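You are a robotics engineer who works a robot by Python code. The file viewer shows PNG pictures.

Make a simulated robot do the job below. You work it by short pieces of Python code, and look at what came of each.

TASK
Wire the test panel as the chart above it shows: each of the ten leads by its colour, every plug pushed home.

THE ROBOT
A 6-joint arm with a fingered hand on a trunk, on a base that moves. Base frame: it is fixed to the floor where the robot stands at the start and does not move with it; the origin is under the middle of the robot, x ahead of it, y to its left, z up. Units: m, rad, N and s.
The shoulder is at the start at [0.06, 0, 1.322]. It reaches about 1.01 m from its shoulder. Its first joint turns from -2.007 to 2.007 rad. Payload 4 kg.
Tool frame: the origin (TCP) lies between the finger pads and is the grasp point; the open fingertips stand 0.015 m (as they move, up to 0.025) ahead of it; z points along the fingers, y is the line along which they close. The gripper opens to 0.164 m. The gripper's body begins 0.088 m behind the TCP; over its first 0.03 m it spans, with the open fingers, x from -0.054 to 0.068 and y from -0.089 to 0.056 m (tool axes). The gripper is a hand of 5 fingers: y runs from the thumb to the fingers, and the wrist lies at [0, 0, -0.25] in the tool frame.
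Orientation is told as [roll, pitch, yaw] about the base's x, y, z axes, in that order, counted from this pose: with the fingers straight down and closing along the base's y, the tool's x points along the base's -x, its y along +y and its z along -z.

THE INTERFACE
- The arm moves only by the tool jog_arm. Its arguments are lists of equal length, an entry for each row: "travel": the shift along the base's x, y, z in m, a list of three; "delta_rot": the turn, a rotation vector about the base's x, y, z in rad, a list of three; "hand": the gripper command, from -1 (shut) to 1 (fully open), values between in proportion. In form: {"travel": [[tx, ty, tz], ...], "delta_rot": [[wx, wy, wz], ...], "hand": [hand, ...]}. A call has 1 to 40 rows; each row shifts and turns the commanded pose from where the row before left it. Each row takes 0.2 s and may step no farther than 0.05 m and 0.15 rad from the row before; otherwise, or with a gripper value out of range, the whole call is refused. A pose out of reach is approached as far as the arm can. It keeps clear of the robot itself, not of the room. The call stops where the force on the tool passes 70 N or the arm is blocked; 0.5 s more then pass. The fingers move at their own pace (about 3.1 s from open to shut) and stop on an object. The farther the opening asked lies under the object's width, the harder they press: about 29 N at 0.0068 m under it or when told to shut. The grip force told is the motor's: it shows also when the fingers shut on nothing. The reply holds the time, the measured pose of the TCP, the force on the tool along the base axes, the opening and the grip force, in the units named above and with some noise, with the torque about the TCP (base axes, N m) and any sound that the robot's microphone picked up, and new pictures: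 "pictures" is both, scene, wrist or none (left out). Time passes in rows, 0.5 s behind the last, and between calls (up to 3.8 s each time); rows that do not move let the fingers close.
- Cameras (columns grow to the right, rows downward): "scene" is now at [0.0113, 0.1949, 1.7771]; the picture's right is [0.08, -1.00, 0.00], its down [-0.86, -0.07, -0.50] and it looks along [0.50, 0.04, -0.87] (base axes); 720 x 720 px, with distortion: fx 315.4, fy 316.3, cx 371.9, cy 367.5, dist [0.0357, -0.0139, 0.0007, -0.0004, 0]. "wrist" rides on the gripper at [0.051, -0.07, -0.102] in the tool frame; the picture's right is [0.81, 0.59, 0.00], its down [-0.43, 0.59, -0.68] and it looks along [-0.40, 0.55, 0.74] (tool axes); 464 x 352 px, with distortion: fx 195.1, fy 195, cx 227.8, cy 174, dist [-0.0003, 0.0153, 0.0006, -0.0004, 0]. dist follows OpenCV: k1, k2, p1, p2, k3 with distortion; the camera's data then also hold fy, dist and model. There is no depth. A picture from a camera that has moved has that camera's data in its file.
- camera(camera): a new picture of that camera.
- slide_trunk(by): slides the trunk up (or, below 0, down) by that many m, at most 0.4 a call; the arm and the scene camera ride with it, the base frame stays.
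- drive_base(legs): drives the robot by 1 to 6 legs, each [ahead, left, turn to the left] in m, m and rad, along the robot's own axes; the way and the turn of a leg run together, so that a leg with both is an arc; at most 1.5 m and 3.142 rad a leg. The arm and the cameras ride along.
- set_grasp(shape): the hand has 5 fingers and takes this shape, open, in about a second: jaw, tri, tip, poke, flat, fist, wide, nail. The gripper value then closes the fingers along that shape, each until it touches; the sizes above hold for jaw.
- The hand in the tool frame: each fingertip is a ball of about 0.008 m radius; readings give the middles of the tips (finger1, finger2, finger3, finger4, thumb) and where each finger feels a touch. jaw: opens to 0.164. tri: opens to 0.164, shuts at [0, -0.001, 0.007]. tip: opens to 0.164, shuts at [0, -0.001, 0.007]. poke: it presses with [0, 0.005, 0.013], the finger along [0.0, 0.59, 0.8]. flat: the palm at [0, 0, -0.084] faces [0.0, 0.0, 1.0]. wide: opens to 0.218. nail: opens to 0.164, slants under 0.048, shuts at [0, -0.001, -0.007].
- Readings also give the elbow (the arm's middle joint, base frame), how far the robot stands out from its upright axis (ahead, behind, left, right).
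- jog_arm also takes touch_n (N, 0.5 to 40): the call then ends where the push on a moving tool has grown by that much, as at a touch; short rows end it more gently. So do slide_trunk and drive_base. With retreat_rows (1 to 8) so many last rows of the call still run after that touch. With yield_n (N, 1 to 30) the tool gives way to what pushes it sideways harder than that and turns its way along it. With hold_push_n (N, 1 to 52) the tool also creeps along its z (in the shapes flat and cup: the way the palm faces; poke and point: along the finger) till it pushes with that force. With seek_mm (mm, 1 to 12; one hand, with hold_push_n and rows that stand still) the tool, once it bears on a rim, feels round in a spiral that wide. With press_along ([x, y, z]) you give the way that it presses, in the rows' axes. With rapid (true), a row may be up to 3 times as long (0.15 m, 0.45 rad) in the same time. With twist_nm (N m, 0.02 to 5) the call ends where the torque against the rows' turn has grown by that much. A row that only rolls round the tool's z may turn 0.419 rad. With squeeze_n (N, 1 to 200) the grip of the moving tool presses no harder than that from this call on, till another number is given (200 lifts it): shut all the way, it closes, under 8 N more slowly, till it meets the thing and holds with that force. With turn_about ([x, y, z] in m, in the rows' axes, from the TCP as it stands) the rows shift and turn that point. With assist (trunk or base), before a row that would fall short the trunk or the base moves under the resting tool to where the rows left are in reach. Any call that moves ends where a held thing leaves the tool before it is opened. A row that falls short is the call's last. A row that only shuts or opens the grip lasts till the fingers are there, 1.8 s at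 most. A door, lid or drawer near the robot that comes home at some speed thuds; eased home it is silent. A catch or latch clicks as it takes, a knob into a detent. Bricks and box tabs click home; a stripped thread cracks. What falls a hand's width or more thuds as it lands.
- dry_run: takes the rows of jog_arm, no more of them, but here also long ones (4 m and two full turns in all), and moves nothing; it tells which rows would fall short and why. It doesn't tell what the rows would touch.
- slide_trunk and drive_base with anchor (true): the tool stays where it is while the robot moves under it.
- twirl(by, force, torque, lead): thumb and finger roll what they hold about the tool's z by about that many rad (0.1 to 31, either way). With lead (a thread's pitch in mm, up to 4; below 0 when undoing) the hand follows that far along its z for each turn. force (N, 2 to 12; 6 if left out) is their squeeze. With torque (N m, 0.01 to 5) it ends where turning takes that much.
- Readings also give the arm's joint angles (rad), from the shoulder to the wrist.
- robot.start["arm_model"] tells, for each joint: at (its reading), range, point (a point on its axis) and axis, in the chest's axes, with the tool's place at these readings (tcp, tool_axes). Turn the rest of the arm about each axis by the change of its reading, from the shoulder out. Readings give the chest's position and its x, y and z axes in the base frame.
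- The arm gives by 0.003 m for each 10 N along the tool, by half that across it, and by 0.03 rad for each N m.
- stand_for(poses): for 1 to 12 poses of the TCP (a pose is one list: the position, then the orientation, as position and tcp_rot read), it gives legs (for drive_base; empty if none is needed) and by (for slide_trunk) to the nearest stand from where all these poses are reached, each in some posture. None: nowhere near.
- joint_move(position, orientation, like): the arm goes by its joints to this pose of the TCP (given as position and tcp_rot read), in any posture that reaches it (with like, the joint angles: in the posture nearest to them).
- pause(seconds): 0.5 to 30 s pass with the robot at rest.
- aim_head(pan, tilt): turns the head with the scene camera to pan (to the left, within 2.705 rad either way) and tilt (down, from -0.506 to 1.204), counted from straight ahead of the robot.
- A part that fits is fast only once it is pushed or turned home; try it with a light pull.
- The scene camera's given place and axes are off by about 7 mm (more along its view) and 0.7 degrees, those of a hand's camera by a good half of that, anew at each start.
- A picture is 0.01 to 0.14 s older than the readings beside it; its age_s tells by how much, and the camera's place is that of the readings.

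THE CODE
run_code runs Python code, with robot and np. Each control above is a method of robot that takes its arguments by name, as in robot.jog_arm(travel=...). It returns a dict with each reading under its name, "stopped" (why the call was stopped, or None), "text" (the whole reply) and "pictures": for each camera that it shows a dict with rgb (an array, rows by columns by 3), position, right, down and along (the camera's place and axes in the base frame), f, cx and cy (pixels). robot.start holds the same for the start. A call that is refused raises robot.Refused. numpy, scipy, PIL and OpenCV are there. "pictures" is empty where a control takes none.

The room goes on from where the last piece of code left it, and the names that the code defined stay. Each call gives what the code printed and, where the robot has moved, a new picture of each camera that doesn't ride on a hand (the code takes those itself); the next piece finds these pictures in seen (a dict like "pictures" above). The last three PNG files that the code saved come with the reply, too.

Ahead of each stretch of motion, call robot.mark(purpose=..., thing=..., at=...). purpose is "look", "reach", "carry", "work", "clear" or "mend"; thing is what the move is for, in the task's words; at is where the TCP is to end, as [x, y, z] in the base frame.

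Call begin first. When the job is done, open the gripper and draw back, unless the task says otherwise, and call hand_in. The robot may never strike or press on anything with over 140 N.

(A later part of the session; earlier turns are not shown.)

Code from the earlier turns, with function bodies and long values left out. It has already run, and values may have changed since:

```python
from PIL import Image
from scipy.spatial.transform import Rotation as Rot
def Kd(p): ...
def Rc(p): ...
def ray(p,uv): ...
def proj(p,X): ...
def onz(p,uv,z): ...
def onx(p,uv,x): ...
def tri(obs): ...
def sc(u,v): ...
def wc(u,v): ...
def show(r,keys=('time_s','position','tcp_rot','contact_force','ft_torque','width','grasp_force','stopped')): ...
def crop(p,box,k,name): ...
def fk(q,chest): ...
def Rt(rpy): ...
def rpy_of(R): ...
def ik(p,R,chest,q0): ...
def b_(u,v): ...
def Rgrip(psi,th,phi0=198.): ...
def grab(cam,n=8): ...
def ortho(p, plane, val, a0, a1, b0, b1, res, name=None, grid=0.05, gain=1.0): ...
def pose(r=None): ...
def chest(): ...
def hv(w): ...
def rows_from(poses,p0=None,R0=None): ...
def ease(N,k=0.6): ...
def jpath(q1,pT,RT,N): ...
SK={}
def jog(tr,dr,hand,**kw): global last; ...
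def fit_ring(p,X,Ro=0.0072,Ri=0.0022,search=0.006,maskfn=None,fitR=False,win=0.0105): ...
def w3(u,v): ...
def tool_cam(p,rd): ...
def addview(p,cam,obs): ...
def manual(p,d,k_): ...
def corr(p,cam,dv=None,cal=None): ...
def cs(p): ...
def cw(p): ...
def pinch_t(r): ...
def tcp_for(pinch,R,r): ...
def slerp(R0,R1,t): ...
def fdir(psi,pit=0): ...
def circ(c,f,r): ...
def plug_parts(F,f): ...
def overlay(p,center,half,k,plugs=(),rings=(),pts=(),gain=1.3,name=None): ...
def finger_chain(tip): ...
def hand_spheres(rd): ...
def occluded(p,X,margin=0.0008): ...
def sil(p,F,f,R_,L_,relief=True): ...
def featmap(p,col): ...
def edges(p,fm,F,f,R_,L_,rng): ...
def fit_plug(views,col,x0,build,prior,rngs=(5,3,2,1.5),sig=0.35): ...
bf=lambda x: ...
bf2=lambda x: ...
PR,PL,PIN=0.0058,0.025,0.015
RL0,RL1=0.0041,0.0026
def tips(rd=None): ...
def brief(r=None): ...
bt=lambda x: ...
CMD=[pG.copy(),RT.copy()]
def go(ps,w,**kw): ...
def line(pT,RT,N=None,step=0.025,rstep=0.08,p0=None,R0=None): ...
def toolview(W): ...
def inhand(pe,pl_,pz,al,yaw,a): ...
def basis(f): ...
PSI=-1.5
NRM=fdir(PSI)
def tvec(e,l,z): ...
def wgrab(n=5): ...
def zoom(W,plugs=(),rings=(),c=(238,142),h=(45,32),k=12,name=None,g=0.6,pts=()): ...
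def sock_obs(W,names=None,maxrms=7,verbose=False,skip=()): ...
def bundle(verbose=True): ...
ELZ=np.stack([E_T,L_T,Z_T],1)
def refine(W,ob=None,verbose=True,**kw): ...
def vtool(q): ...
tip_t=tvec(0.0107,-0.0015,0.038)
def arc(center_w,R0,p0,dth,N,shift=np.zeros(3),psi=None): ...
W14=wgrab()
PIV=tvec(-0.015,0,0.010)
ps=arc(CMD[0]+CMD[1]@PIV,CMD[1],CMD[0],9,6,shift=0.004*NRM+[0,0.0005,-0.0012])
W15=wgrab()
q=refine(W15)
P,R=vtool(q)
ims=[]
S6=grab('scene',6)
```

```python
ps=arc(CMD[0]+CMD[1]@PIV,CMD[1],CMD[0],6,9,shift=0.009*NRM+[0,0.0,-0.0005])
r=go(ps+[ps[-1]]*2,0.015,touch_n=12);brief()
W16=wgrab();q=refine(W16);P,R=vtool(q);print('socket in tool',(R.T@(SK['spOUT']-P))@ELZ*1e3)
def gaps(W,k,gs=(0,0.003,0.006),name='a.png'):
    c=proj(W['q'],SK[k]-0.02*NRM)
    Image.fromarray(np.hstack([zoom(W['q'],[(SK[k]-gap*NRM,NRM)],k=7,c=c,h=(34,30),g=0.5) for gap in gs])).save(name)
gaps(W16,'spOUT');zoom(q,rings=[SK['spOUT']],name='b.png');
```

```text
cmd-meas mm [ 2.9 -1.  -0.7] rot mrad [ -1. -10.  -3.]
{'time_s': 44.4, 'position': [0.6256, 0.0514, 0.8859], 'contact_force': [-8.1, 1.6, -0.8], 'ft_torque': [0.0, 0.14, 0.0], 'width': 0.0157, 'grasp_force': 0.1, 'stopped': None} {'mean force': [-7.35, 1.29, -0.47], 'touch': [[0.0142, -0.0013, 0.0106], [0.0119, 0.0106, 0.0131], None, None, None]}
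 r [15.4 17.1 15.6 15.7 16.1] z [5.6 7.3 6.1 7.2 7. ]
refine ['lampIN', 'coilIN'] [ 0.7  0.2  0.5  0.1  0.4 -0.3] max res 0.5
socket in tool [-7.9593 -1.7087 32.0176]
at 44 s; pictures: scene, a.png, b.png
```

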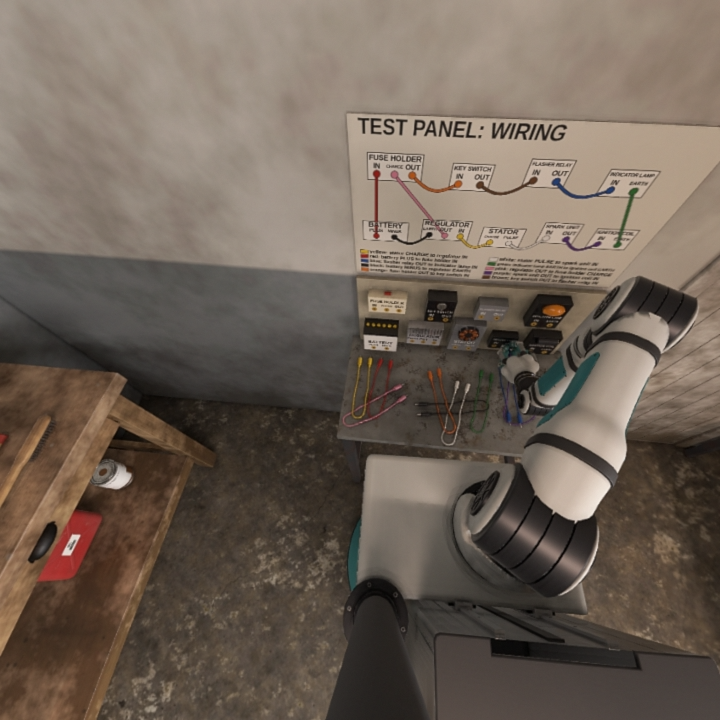

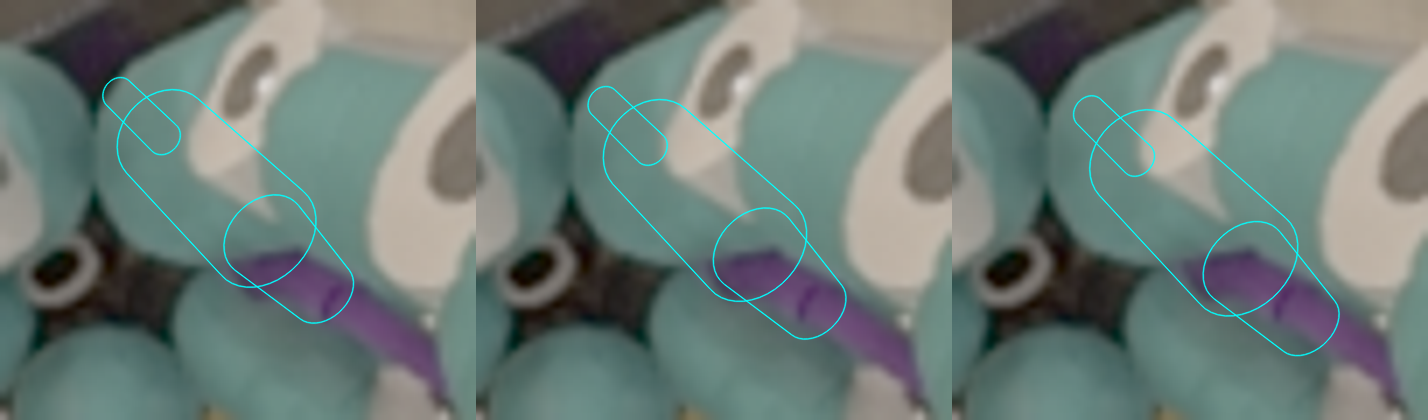

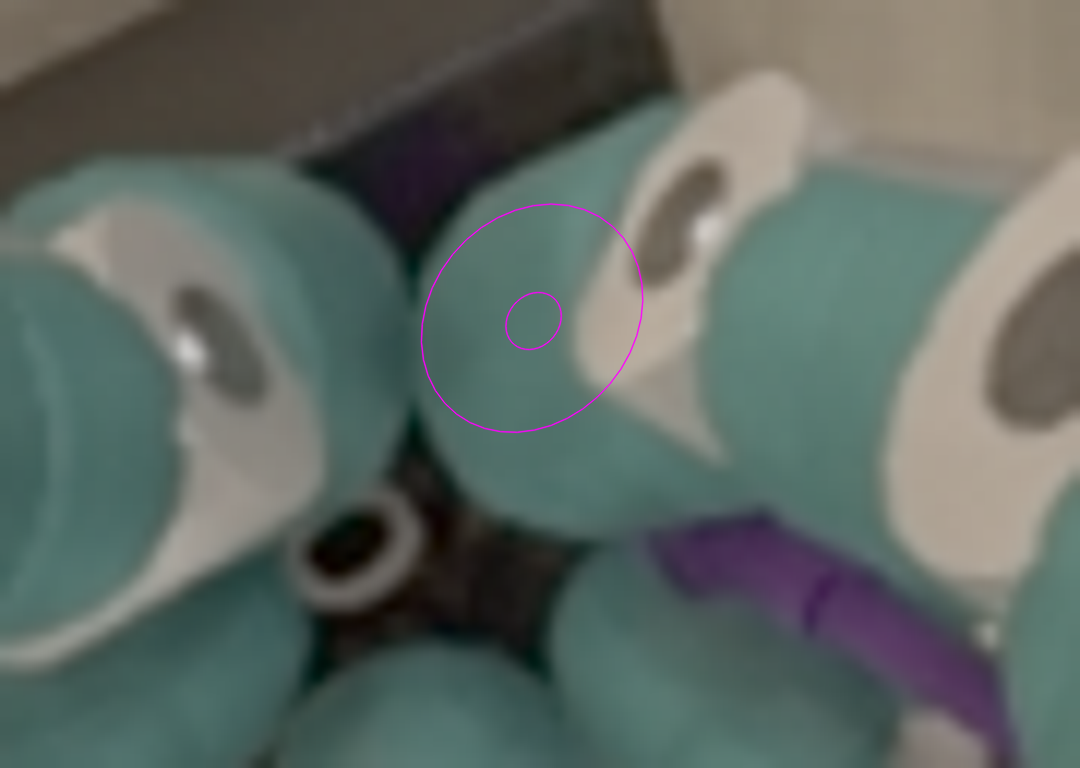

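```python
ps=arc(CMD[0]+CMD[1]@PIV,CMD[1],CMD[0],2,5,shift=0.005*NRM+[0,0.0005,-0.0003])
r=go(ps+[ps[-1]]*2,0.015,touch_n=12);brief()
W17=wgrab();q=refine(W17);P,R=vtool(q);print('socket in tool',(R.T@(SK['spOUT']-P))@ELZ*1e3)
def plug_parts(F,f):
    return [np.vstack([circ(F,f,PR),circ(F-PL*f,f,PR)]),circ(F-PL*f,f,RL0),circ(F-(PL+0.010)*f,f,RL1),np.vstack([circ(F,f,0.002),circ(F+(PIN-0.001)*f,f,0.002),circ(F+PIN*f,f,0.001)])]
gaps(W16,'spOUT',name='a.png');gaps(W17,'spOUT',name='b.png');zoom(q,rings=[SK['spOUT']],name='c.png');
```

```text
cmd-meas mm [ 5.8 -0.4 -1.1] rot mrad [-2. -8.  0.]
{'time_s': 46.4, 'position': [0.627, 0.0512, 0.8859], 'contact_force': [-9.7, 1.1, 0.5], 'ft_torque': [0.05, 0.2, 0.04], 'width': 0.0153, 'grasp_force': 0.0, 'stopped': None} {'mean force': [-10.62, 1.46, 0.93], 'touch': [[0.0137, -0.0018, 0.0112], [0.0128, 0.0101, 0.0139], None, None, None]}
 r [15.4 17.7 15.6 15.7 16.1] z [5.6 7.3 6.1 7.2 7. ]
refine ['lampIN', 'coilIN'] [ 0.  -0.7 -0.4  0.4  0.3 -0.4] max res 0.5
socket in tool [-9.6808 -2.2827 29.5705]
at 46 s; pictures: scene, a.png, b.png, c.png
```

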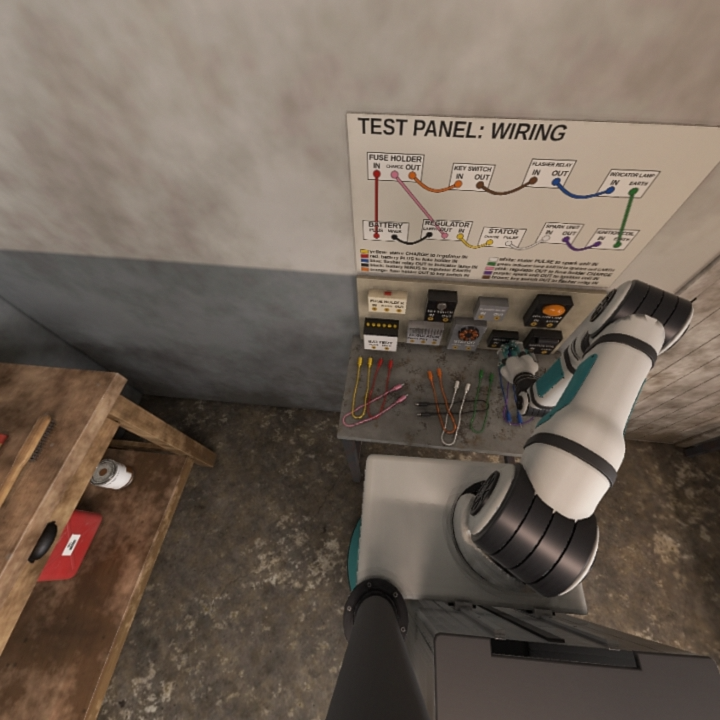

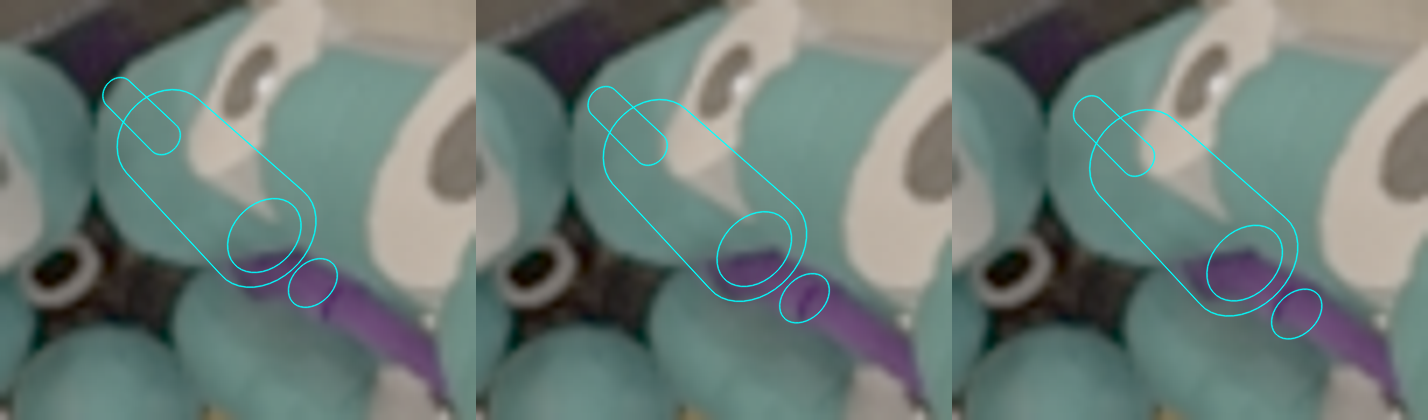

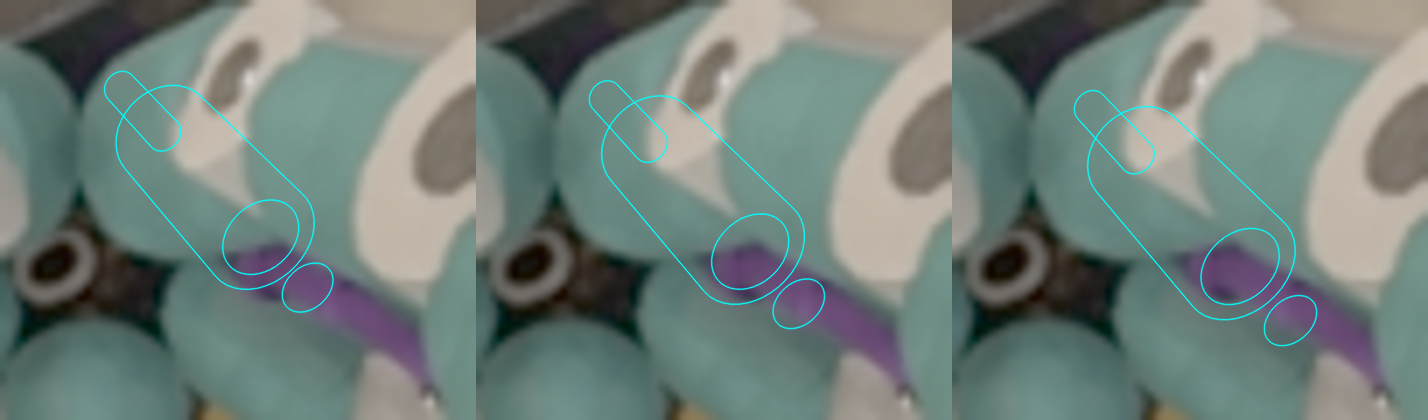

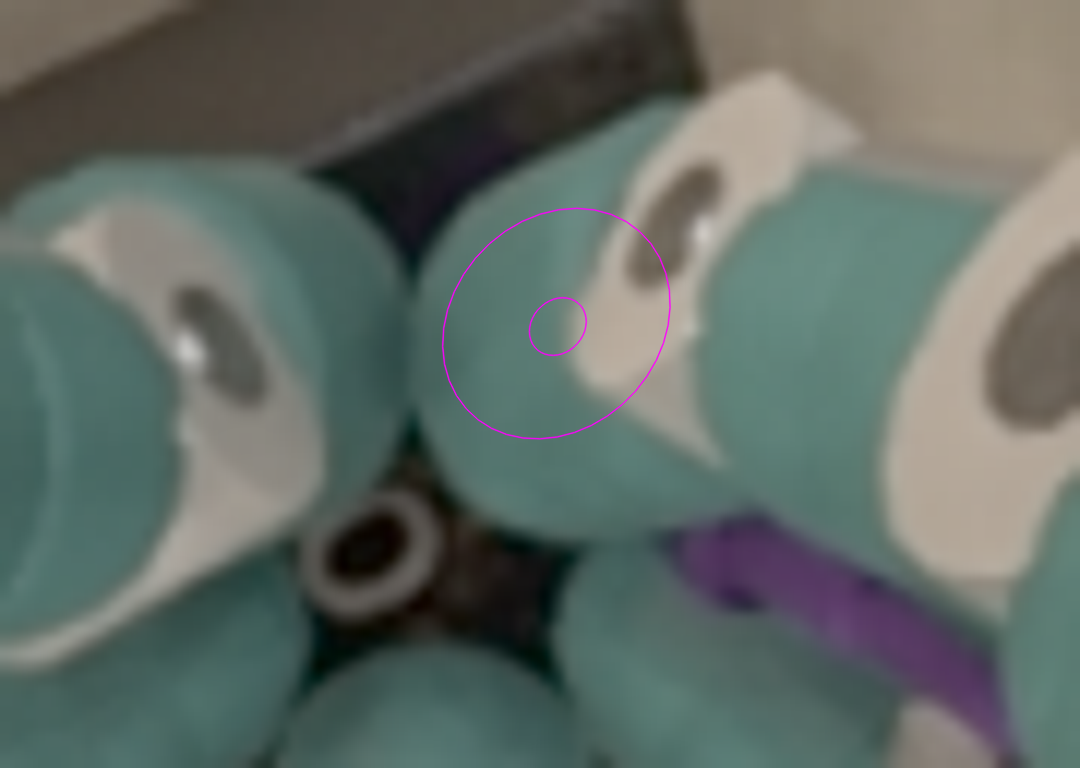

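```python
p1=CMD[0].copy();R1=CMD[1].copy()
robot.mark(purpose='clear',thing='purple plug in spark unit OUT',at=(p1-0.012*NRM).tolist())
r=go([(p1-s_*NRM,R1) for s_ in (0.003,0.0055,0.0065,0.009,0.012)],[0.015,0.02,0.032,0.046,0.05]);brief()
W18=wgrab();q=refine(W18);P,R=vtool(q);print('socket in tool',(R.T@(SK['spOUT']-P))@ELZ*1e3)
gaps(W18,'spOUT',name='b.png');zoom(q,rings=[SK['spOUT']],name='c.png');overlay(q,(232,176),(232,176),3,name='a.png');
```

```text
cmd-meas mm [-0.1 -1.7 -0.4] rot mrad [ 1. -1. -2.]
{'time_s': 48.3, 'position': [0.6209, 0.0528, 0.8852], 'contact_force': [0.0, 0.7, 0.6], 'ft_torque': [0.03, 0.0, -0.06], 'width': 0.052, 'grasp_force': 0.0, 'stopped': None} {}
 r [36.7 43.7 31.8 32.5 32.9] z [6.6 6.  5.5 6.5 7.1]
refine ['lampIN', 'spIN', 'coilIN'] [ 0.1 -0.4 -0.8  0.3  0.2 -0.4] max res 0.6
socket in tool [-7.6115 -2.1473 35.1616]
at 48 s; pictures: scene, b.png, c.png, a.png
```

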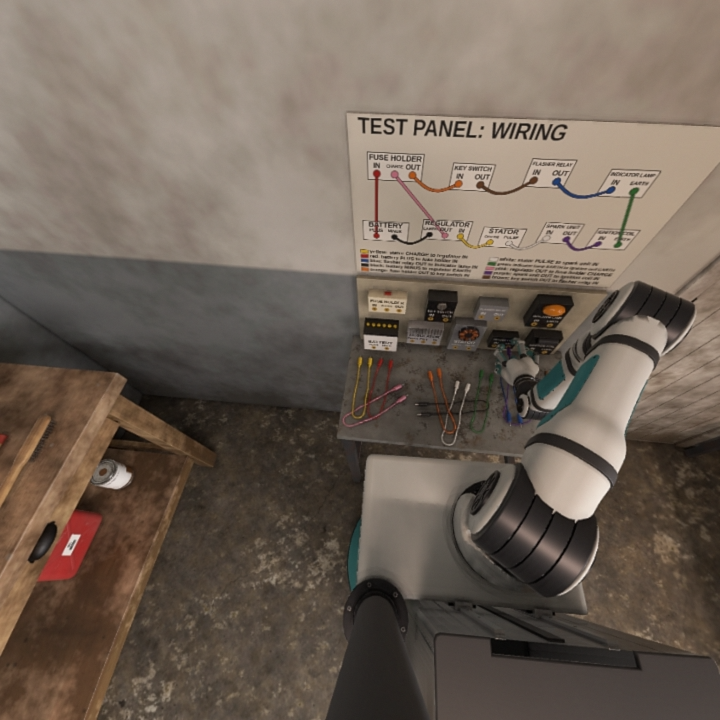

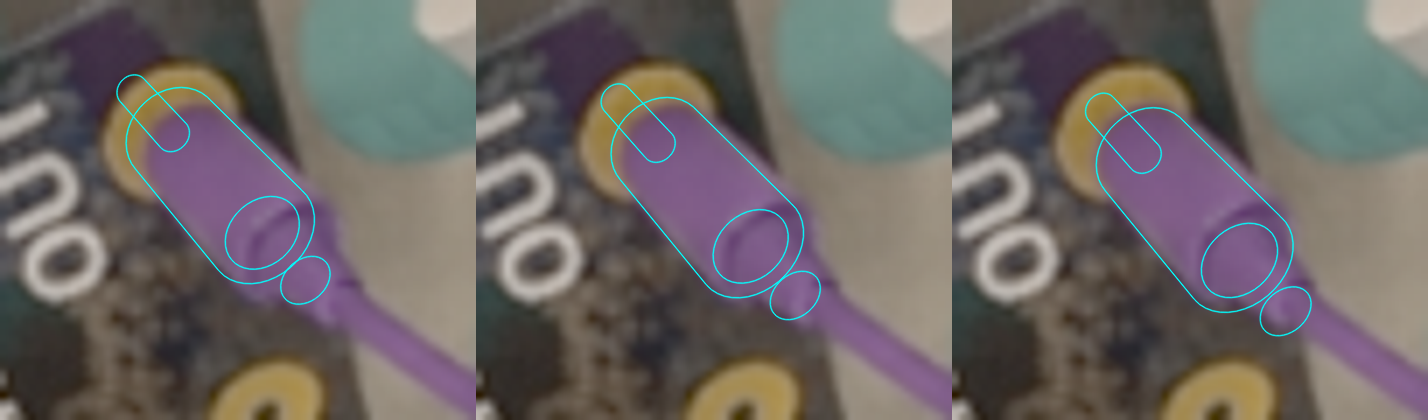

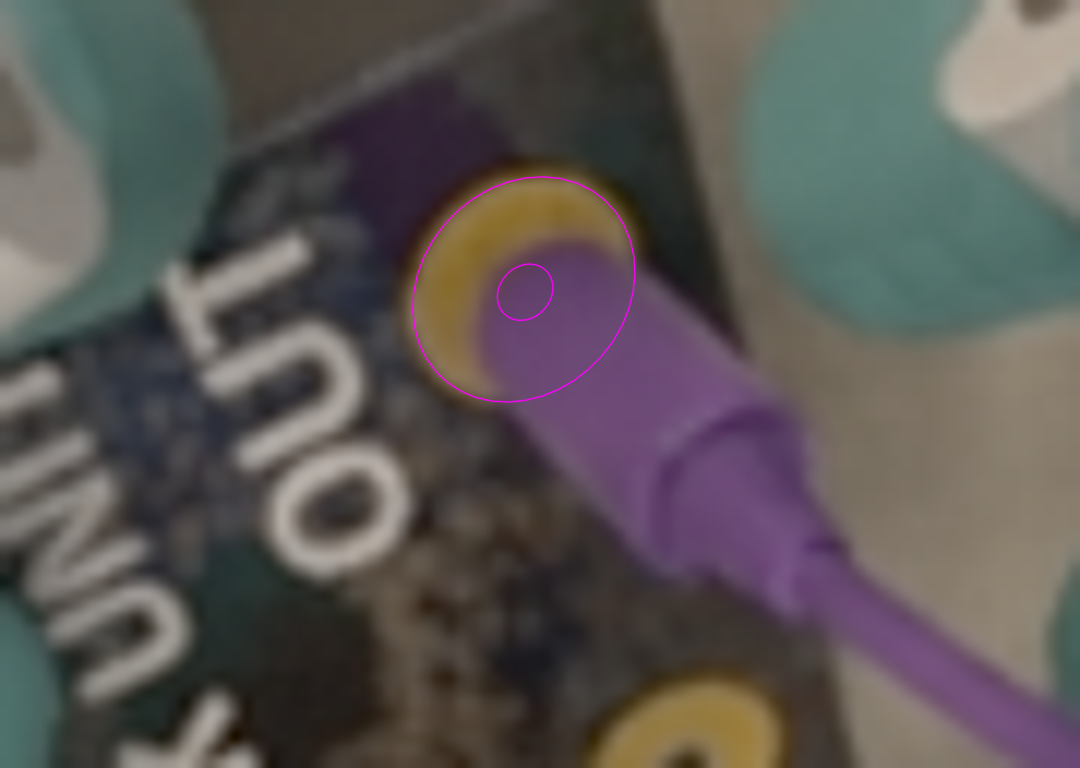

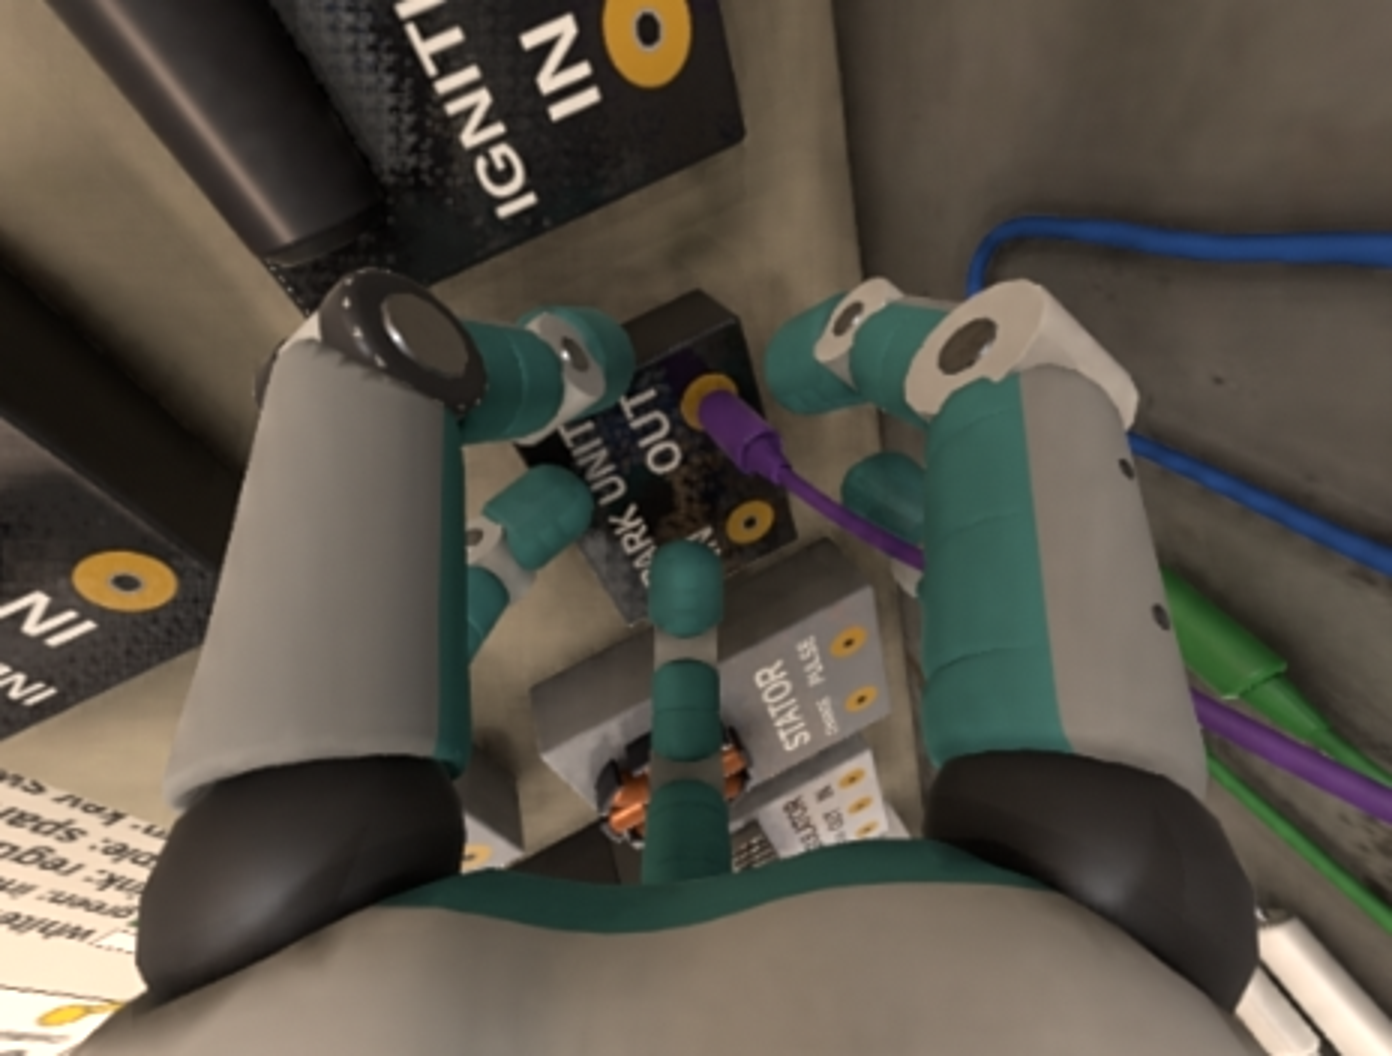

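```python
bs=lambda k:(lambda x:(SK[k]-x[0]*fdir(PSI+x[1],x[2]),fdir(PSI+x[1],x[2]),PR,PL))
print(fit_plug([W18['q']],'purple',[0.004,0,0],bs('spOUT'),[.003,1,4]))
P,R=vtool(W18['q']);off=P-CMD[0];print('visual minus cmd',off*1e3)
PUSH=tvec(-0.0122,0,0.007)
p1=SK['spOUT']-0.040*NRM+[0,0,-0.0005]-R1@PUSH-off
robot.mark(purpose='work',thing='push purple plug home in spark unit OUT',at=(p1+0.008*NRM).tolist())
r=go(line(p1,R1,N=3)+[(p1,R1)]*2,[0.045,0.035,0.024,0.014,0.014]);brief()
W19=wgrab();q=refine(W19);P,R=vtool(q);print('socket in tool',(R.T@(SK['spOUT']-P))@ELZ*1e3)
r=go([(p1+s_*NRM,R1) for s_ in np.arange(0.001,0.0151,0.001)],0.014,touch_n=15);brief();print(r['text'][-300:])
W20=wgrab();q=refine(W20);P,R=vtool(q);print('socket in tool',(R.T@(SK['spOUT']-P))@ELZ*1e3)
gaps(W19,'spOUT',name='a.png');gaps(W20,'spOUT',name='b.png');
```

```text
(array([ 0.0047, -0.3397,  1.6056]), array([0.0003, 0.9082, 0.3957]), [39], 0.2)
visual minus cmd [ 0.2938  1.501  -0.1496]
   cmd-meas mm [ 1.  -1.2 -0.6] rot mrad [ 1. -1. -2.]
{'time_s': 51.2, 'position': [0.6078, 0.0505, 0.8795], 'contact_force': [-1.9, 1.2, -0.1], 'ft_torque': [0.0, 0.01, 0.0], 'width': 0.0137, 'grasp_force': 0.0, 'stopped': None} {'mean force': [-1.53, 0.55, -0.99], 'touch': [None, [0.0085, 0.0057, 0.0076], None, None, None]}
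 r [16.1 16.1 13.8 14.5 15.7] z [7.2 7.3 6.4 6.1 7.2]
refine ['lampIN', 'coilIN'] [ 0.6  1.5 -0.6 -0.3  0.1 -0.4] max res 1.0
socket in tool [ 2.5293 -0.2788 45.1397]
   cmd-meas mm [ 6.4 -3.2  0.3] rot mrad [-4. -9. -1.]
{'time_s': 54.6, 'position': [0.6174, 0.0521, 0.8786], 'contact_force': [-14.0, 2.6, -0.8], 'ft_torque': [0.03, 0.2, -0.01], 'width': 0.0137, 'grasp_force': 0.0, 'stopped': None} {'touch': [[0.01, -0.0021, 0.009], [0.0066, 0.0073, 0.0088], None, None, None]}
 r [14.9 14.  13.8 14.5 15.7] z [6.2 5.2 6.4 6.1 7.2]
4.887, -1.047]
trunk travel left (down, up): [-0.85, 0.14]
robot x, y, heading: [0.002, 0.2744, 0.004]
stands out: [0.638, 0.308, 0.308, 0.332]
chest position: [0.0015, 0.2744, 1.3209]
chest axes: [[1.0, 0.0013, -0.0003], [-0.0013, 1.0, 0.0001], [0.0003, -0.0001, 1.0]]
head pan, tilt: [0.077, 1.045]
refine ['lampIN', 'coilIN'] [-0.3  0.7 -0.3 -0.1  0.  -0.5] max res 0.6
socket in tool [ 1.7786 -1.2735 36.3593]
at 55 s; pictures: scene, a.png, b.png
```

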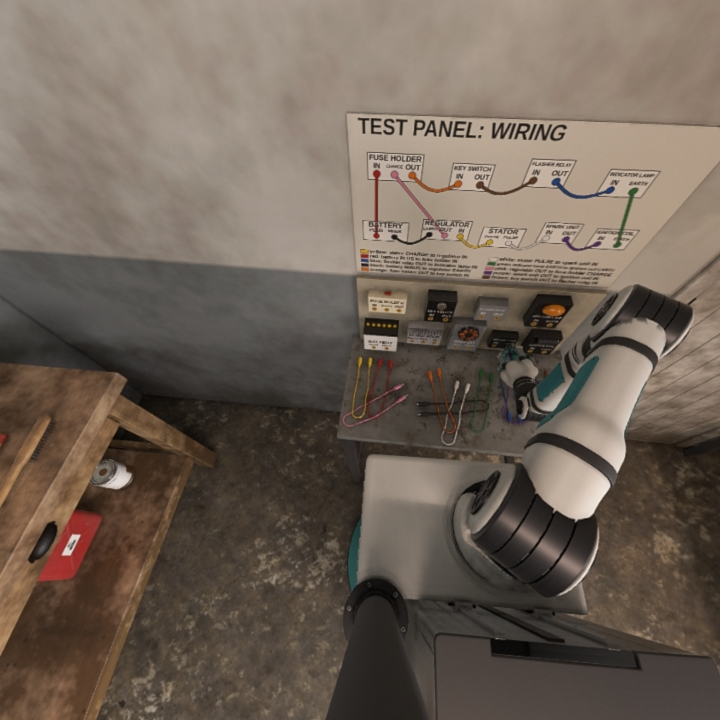

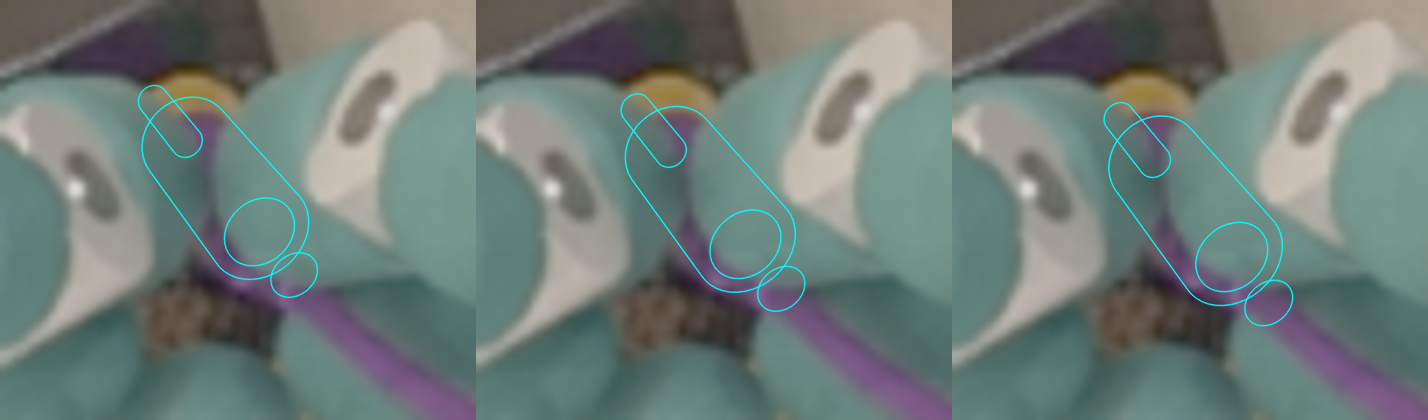

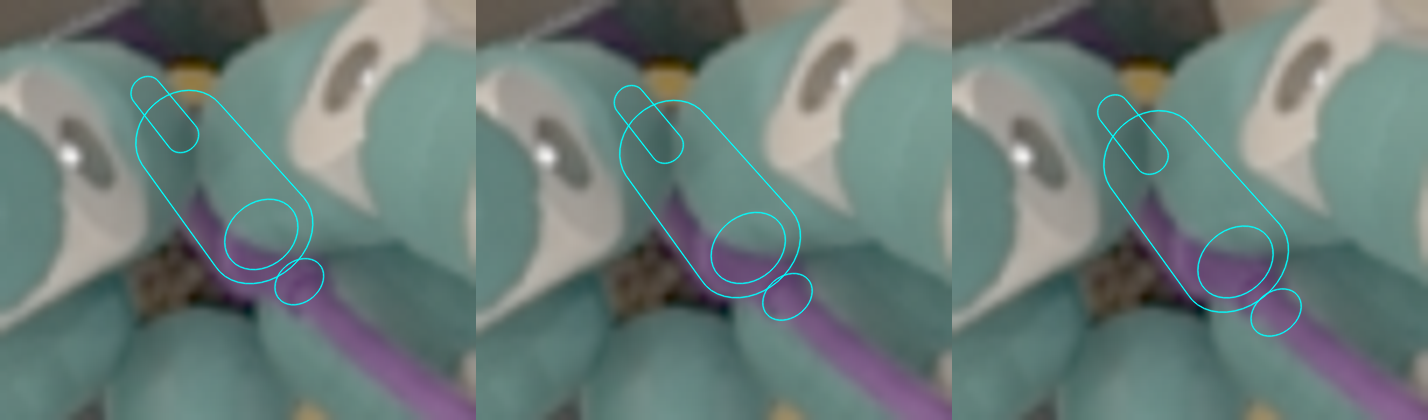

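```python
p1=CMD[0].copy()
r=go([(p1+s_*NRM,R1) for s_ in (0.001,0.002,0.003,0.003,0.003)],0.014);brief();print(r['text'][:700])
W21=wgrab();q=refine(W21);P,R=vtool(q);print('socket in tool',(R.T@(SK['spOUT']-P))@ELZ*1e3)
p1=CMD[0].copy()
robot.mark(purpose='clear',thing='purple plug in spark unit OUT',at=(p1-0.016*NRM).tolist())
r=go([(p1-s_*NRM+[0,0,z],R1) for s_,z in ((0.004,0),(0.008,0),(0.011,0.001),(0.014,0.003),(0.016,0.005))],[0.014,0.022,0.034,0.046,0.05]);brief()
W22=wgrab();q=refine(W22)
print(fit_plug([q],'purple',[0.002,0,0],bs('spOUT'),[.003,1,4]))
gaps(W21,'spOUT',name='a.png');gaps(W22,'spOUT',name='b.png');zoom(q,c=proj(q,SK['spOUT'])+[8,8],h=(35,30),k=14,name='c.png');
```

```text
cmd-meas mm [ 6.2 -2.3 -0. ] rot mrad [-4. -9. -1.]
{'time_s': 55.8, 'position': [0.6206, 0.0511, 0.8789], 'contact_force': [-11.6, 0.4, -2.6], 'ft_torque': [0.03, 0.16, 0.03], 'width': 0.0136, 'grasp_force': 0.0, 'stopped': None} {'mean force': [-12.03, 1.64, -1.81], 'touch': [[0.0107, -0.0007, 0.0088], [0.008, 0.0079, 0.0089], None, None, None], 'heard': 'snap'}
 r [15.6 15.8 13.8 14.5 15.7] z [6.5 7.5 6.4 6.1 7.2]
time_s: 55.8
position: [0.6206, 0.0511, 0.8789]
tcp_rot: [-0.684, -1.101, 0.717]
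contact_force: [-11.6, 0.4, -2.6]
mean force: [-12.03, 1.64, -1.81]
ft_torque: [0.03, 0.16, 0.03]
width: 0.0136
grasp_force: 0.0
shape: jaw
fingertips: [[0.0147, -0.0053, 0.0065], [0.0091, 0.0129, 0.0075], [-0.007, 0.0119, 0.0064], [-0.0136, -0.0049, 0.0061], [0.001, -0.0157, 0.0072]]
touch: [[0.0107, -0.0007, 0.0088], [0.008, 0.0079, 0.0089], -, -, -]
joint angles: [0.592, 1.321, 0.0, 1.815, -0.567, -1.208, -1.88]
elbow: [0.3536, 0.0764, 1.373]
joints allow a turn about the tool's z of: [4.887, -1.047]
trunk travel left (down, up): [-0.85, 0.14]
robot x, y, heading: [0.002, 0.2744, 0.004]
stands out: [0.642, 0.
refine ['lampIN', 'coilIN'] [ 0.3  0.7  0.3  0.   0.5 -0.8] max res 0.8
socket in tool [-0.8717 -1.2075 33.4359]
   cmd-meas mm [ 0.2 -1.4 -1.5] rot mrad [ 1. -0. -0.]
{'time_s': 57.3, 'position': [0.6106, 0.0506, 0.8854], 'contact_force': [0.2, 0.0, -0.5], 'ft_torque': [-0.01, 0.02, 0.01], 'width': 0.0465, 'grasp_force': 0.0, 'stopped': None} {}
 r [30.1 30.8 30.5 28.5 31.2] z [5.6 6.1 5.7 5.7 7.3]
refine ['coilIN'] [-0.1  0.4  0.3 -0.1 -0.  -0. ] max res 0.1
(array([-0.0003, -0.2795, -0.1882]), array([0.0003, 1.0463, 0.4596]), [30], 0.29)
at 57 s; pictures: scene, a.png, b.png, c.png
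```

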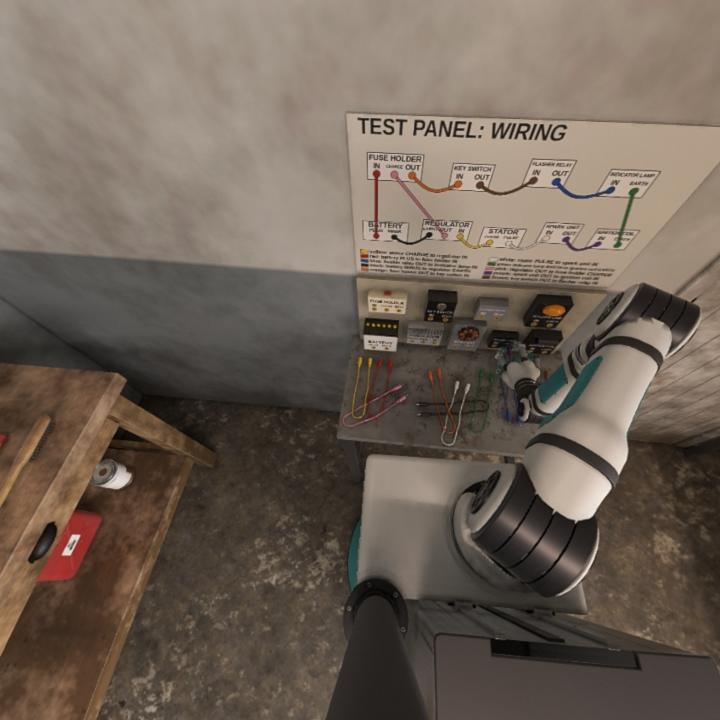

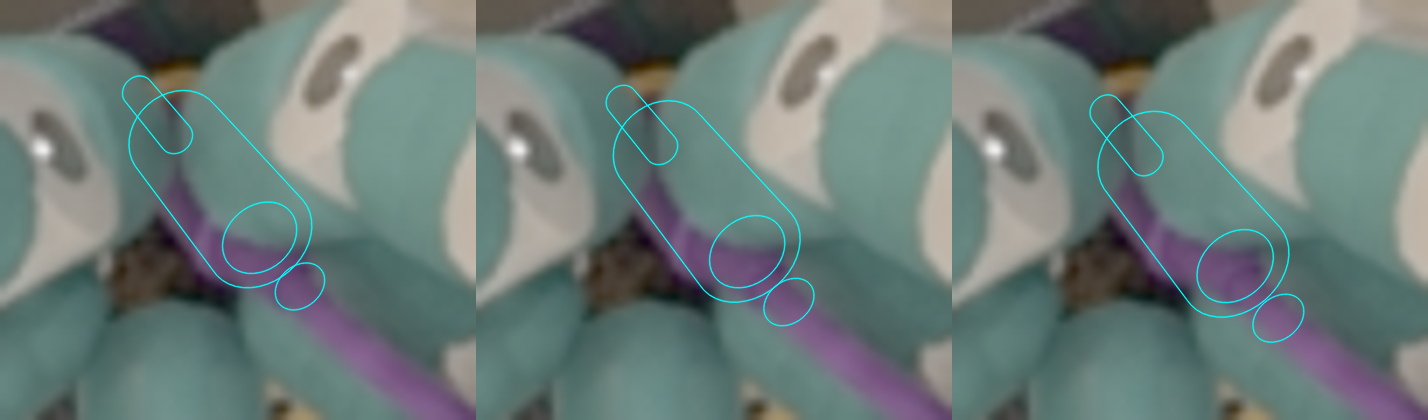

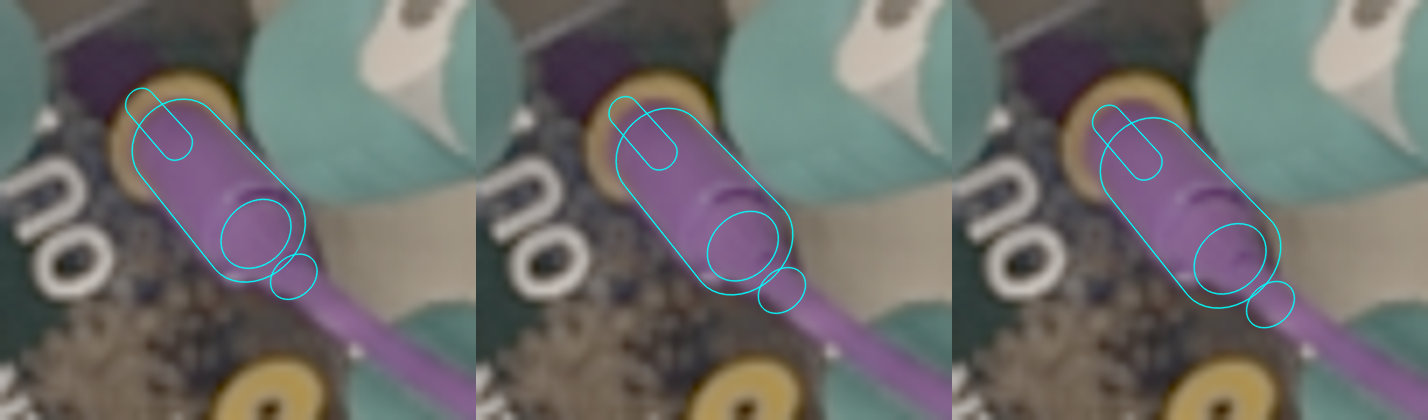

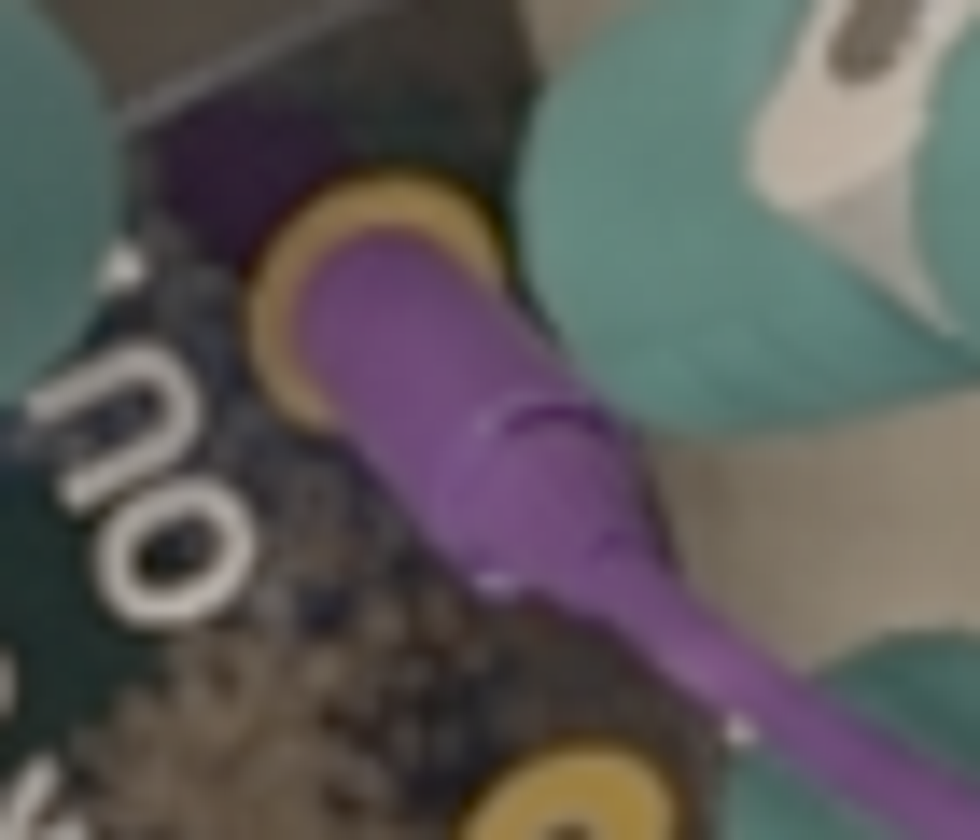

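```python
from scipy.interpolate import CubicSpline
def spline(wps,RT,N=None,step=0.028,rstep=0.09,rt=(0,1),p0=None,R0=None):
    """smooth path through waypoints; rotation blended over the share rt of the path"""
    if p0 is None: p0,R0=CMD
    Pn=np.vstack([p0]+list(wps));d=np.r_[0,np.cumsum(np.sqrt(np.linalg.norm(np.diff(Pn,axis=0),axis=1)+1e-6))]
    sp=CubicSpline(d,Pn,bc_type='natural');u=np.linspace(0,d[-1],400);Q=sp(u);L=np.r_[0,np.cumsum(np.linalg.norm(np.diff(Q,axis=0),axis=1))]
    ang=np.linalg.norm(Rot.from_matrix(RT@R0.T).as_rotvec())
    if N is None: N=int(max(3,np.ceil(1.3*max(L[-1]/step,ang/rstep/(rt[1]-rt[0])))))
    out=[]
    for t in ease(N):
        a=np.clip((t-rt[0])/(rt[1]-rt[0]),0,1)
        out.append((sp(np.interp(t*L[-1],L,u)),slerp(R0,RT,a)))
    return out
ZP=0.804
def top(S=None,box=(-0.22,0.66,0.26,0.72),res=0.0006,name='top.png',cam='scene'):
    S=S or grab('scene',6)
    return S,ortho(corr(S,cam),'z',ZP,*box,res,name,gain=1.4)
RT=Rgrip(0,44);pT=np.array([0.525,-0.025,0.895])
robot.mark(purpose='reach',thing='purple lead, second plug',at=pT.tolist())
r=go(spline([CMD[0]+[-0.03,-0.005,0.022],pT],RT),0.06);brief()
W23=wgrab();q=refine(W23);overlay(q,(232,176),(232,176),3,name='a.png');S7,_=top(box=(-0.2,0.25,0.28,0.68),res=0.0005)
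```

```text
cmd-meas mm [-0.3 -1.2  0.5] rot mrad [ 1.  4. -1.]
{'time_s': 59.1, 'position': [0.5253, -0.0238, 0.8945], 'contact_force': [-0.1, 0.0, 0.1], 'ft_torque': [0.02, -0.04, 0.0], 'width': 0.06, 'grasp_force': 0.2, 'stopped': None} {}
 r [37.3 37.3 37.1 37.6 38.1] z [6.  7.1 5.8 5.8 7.2]
refine ['spIN', 'coilE'] [ 0.9  0.8  0.6 -0.5  0.4  0.1] max res 0.6
at 59 s; pictures: scene, a.png, top.png
```

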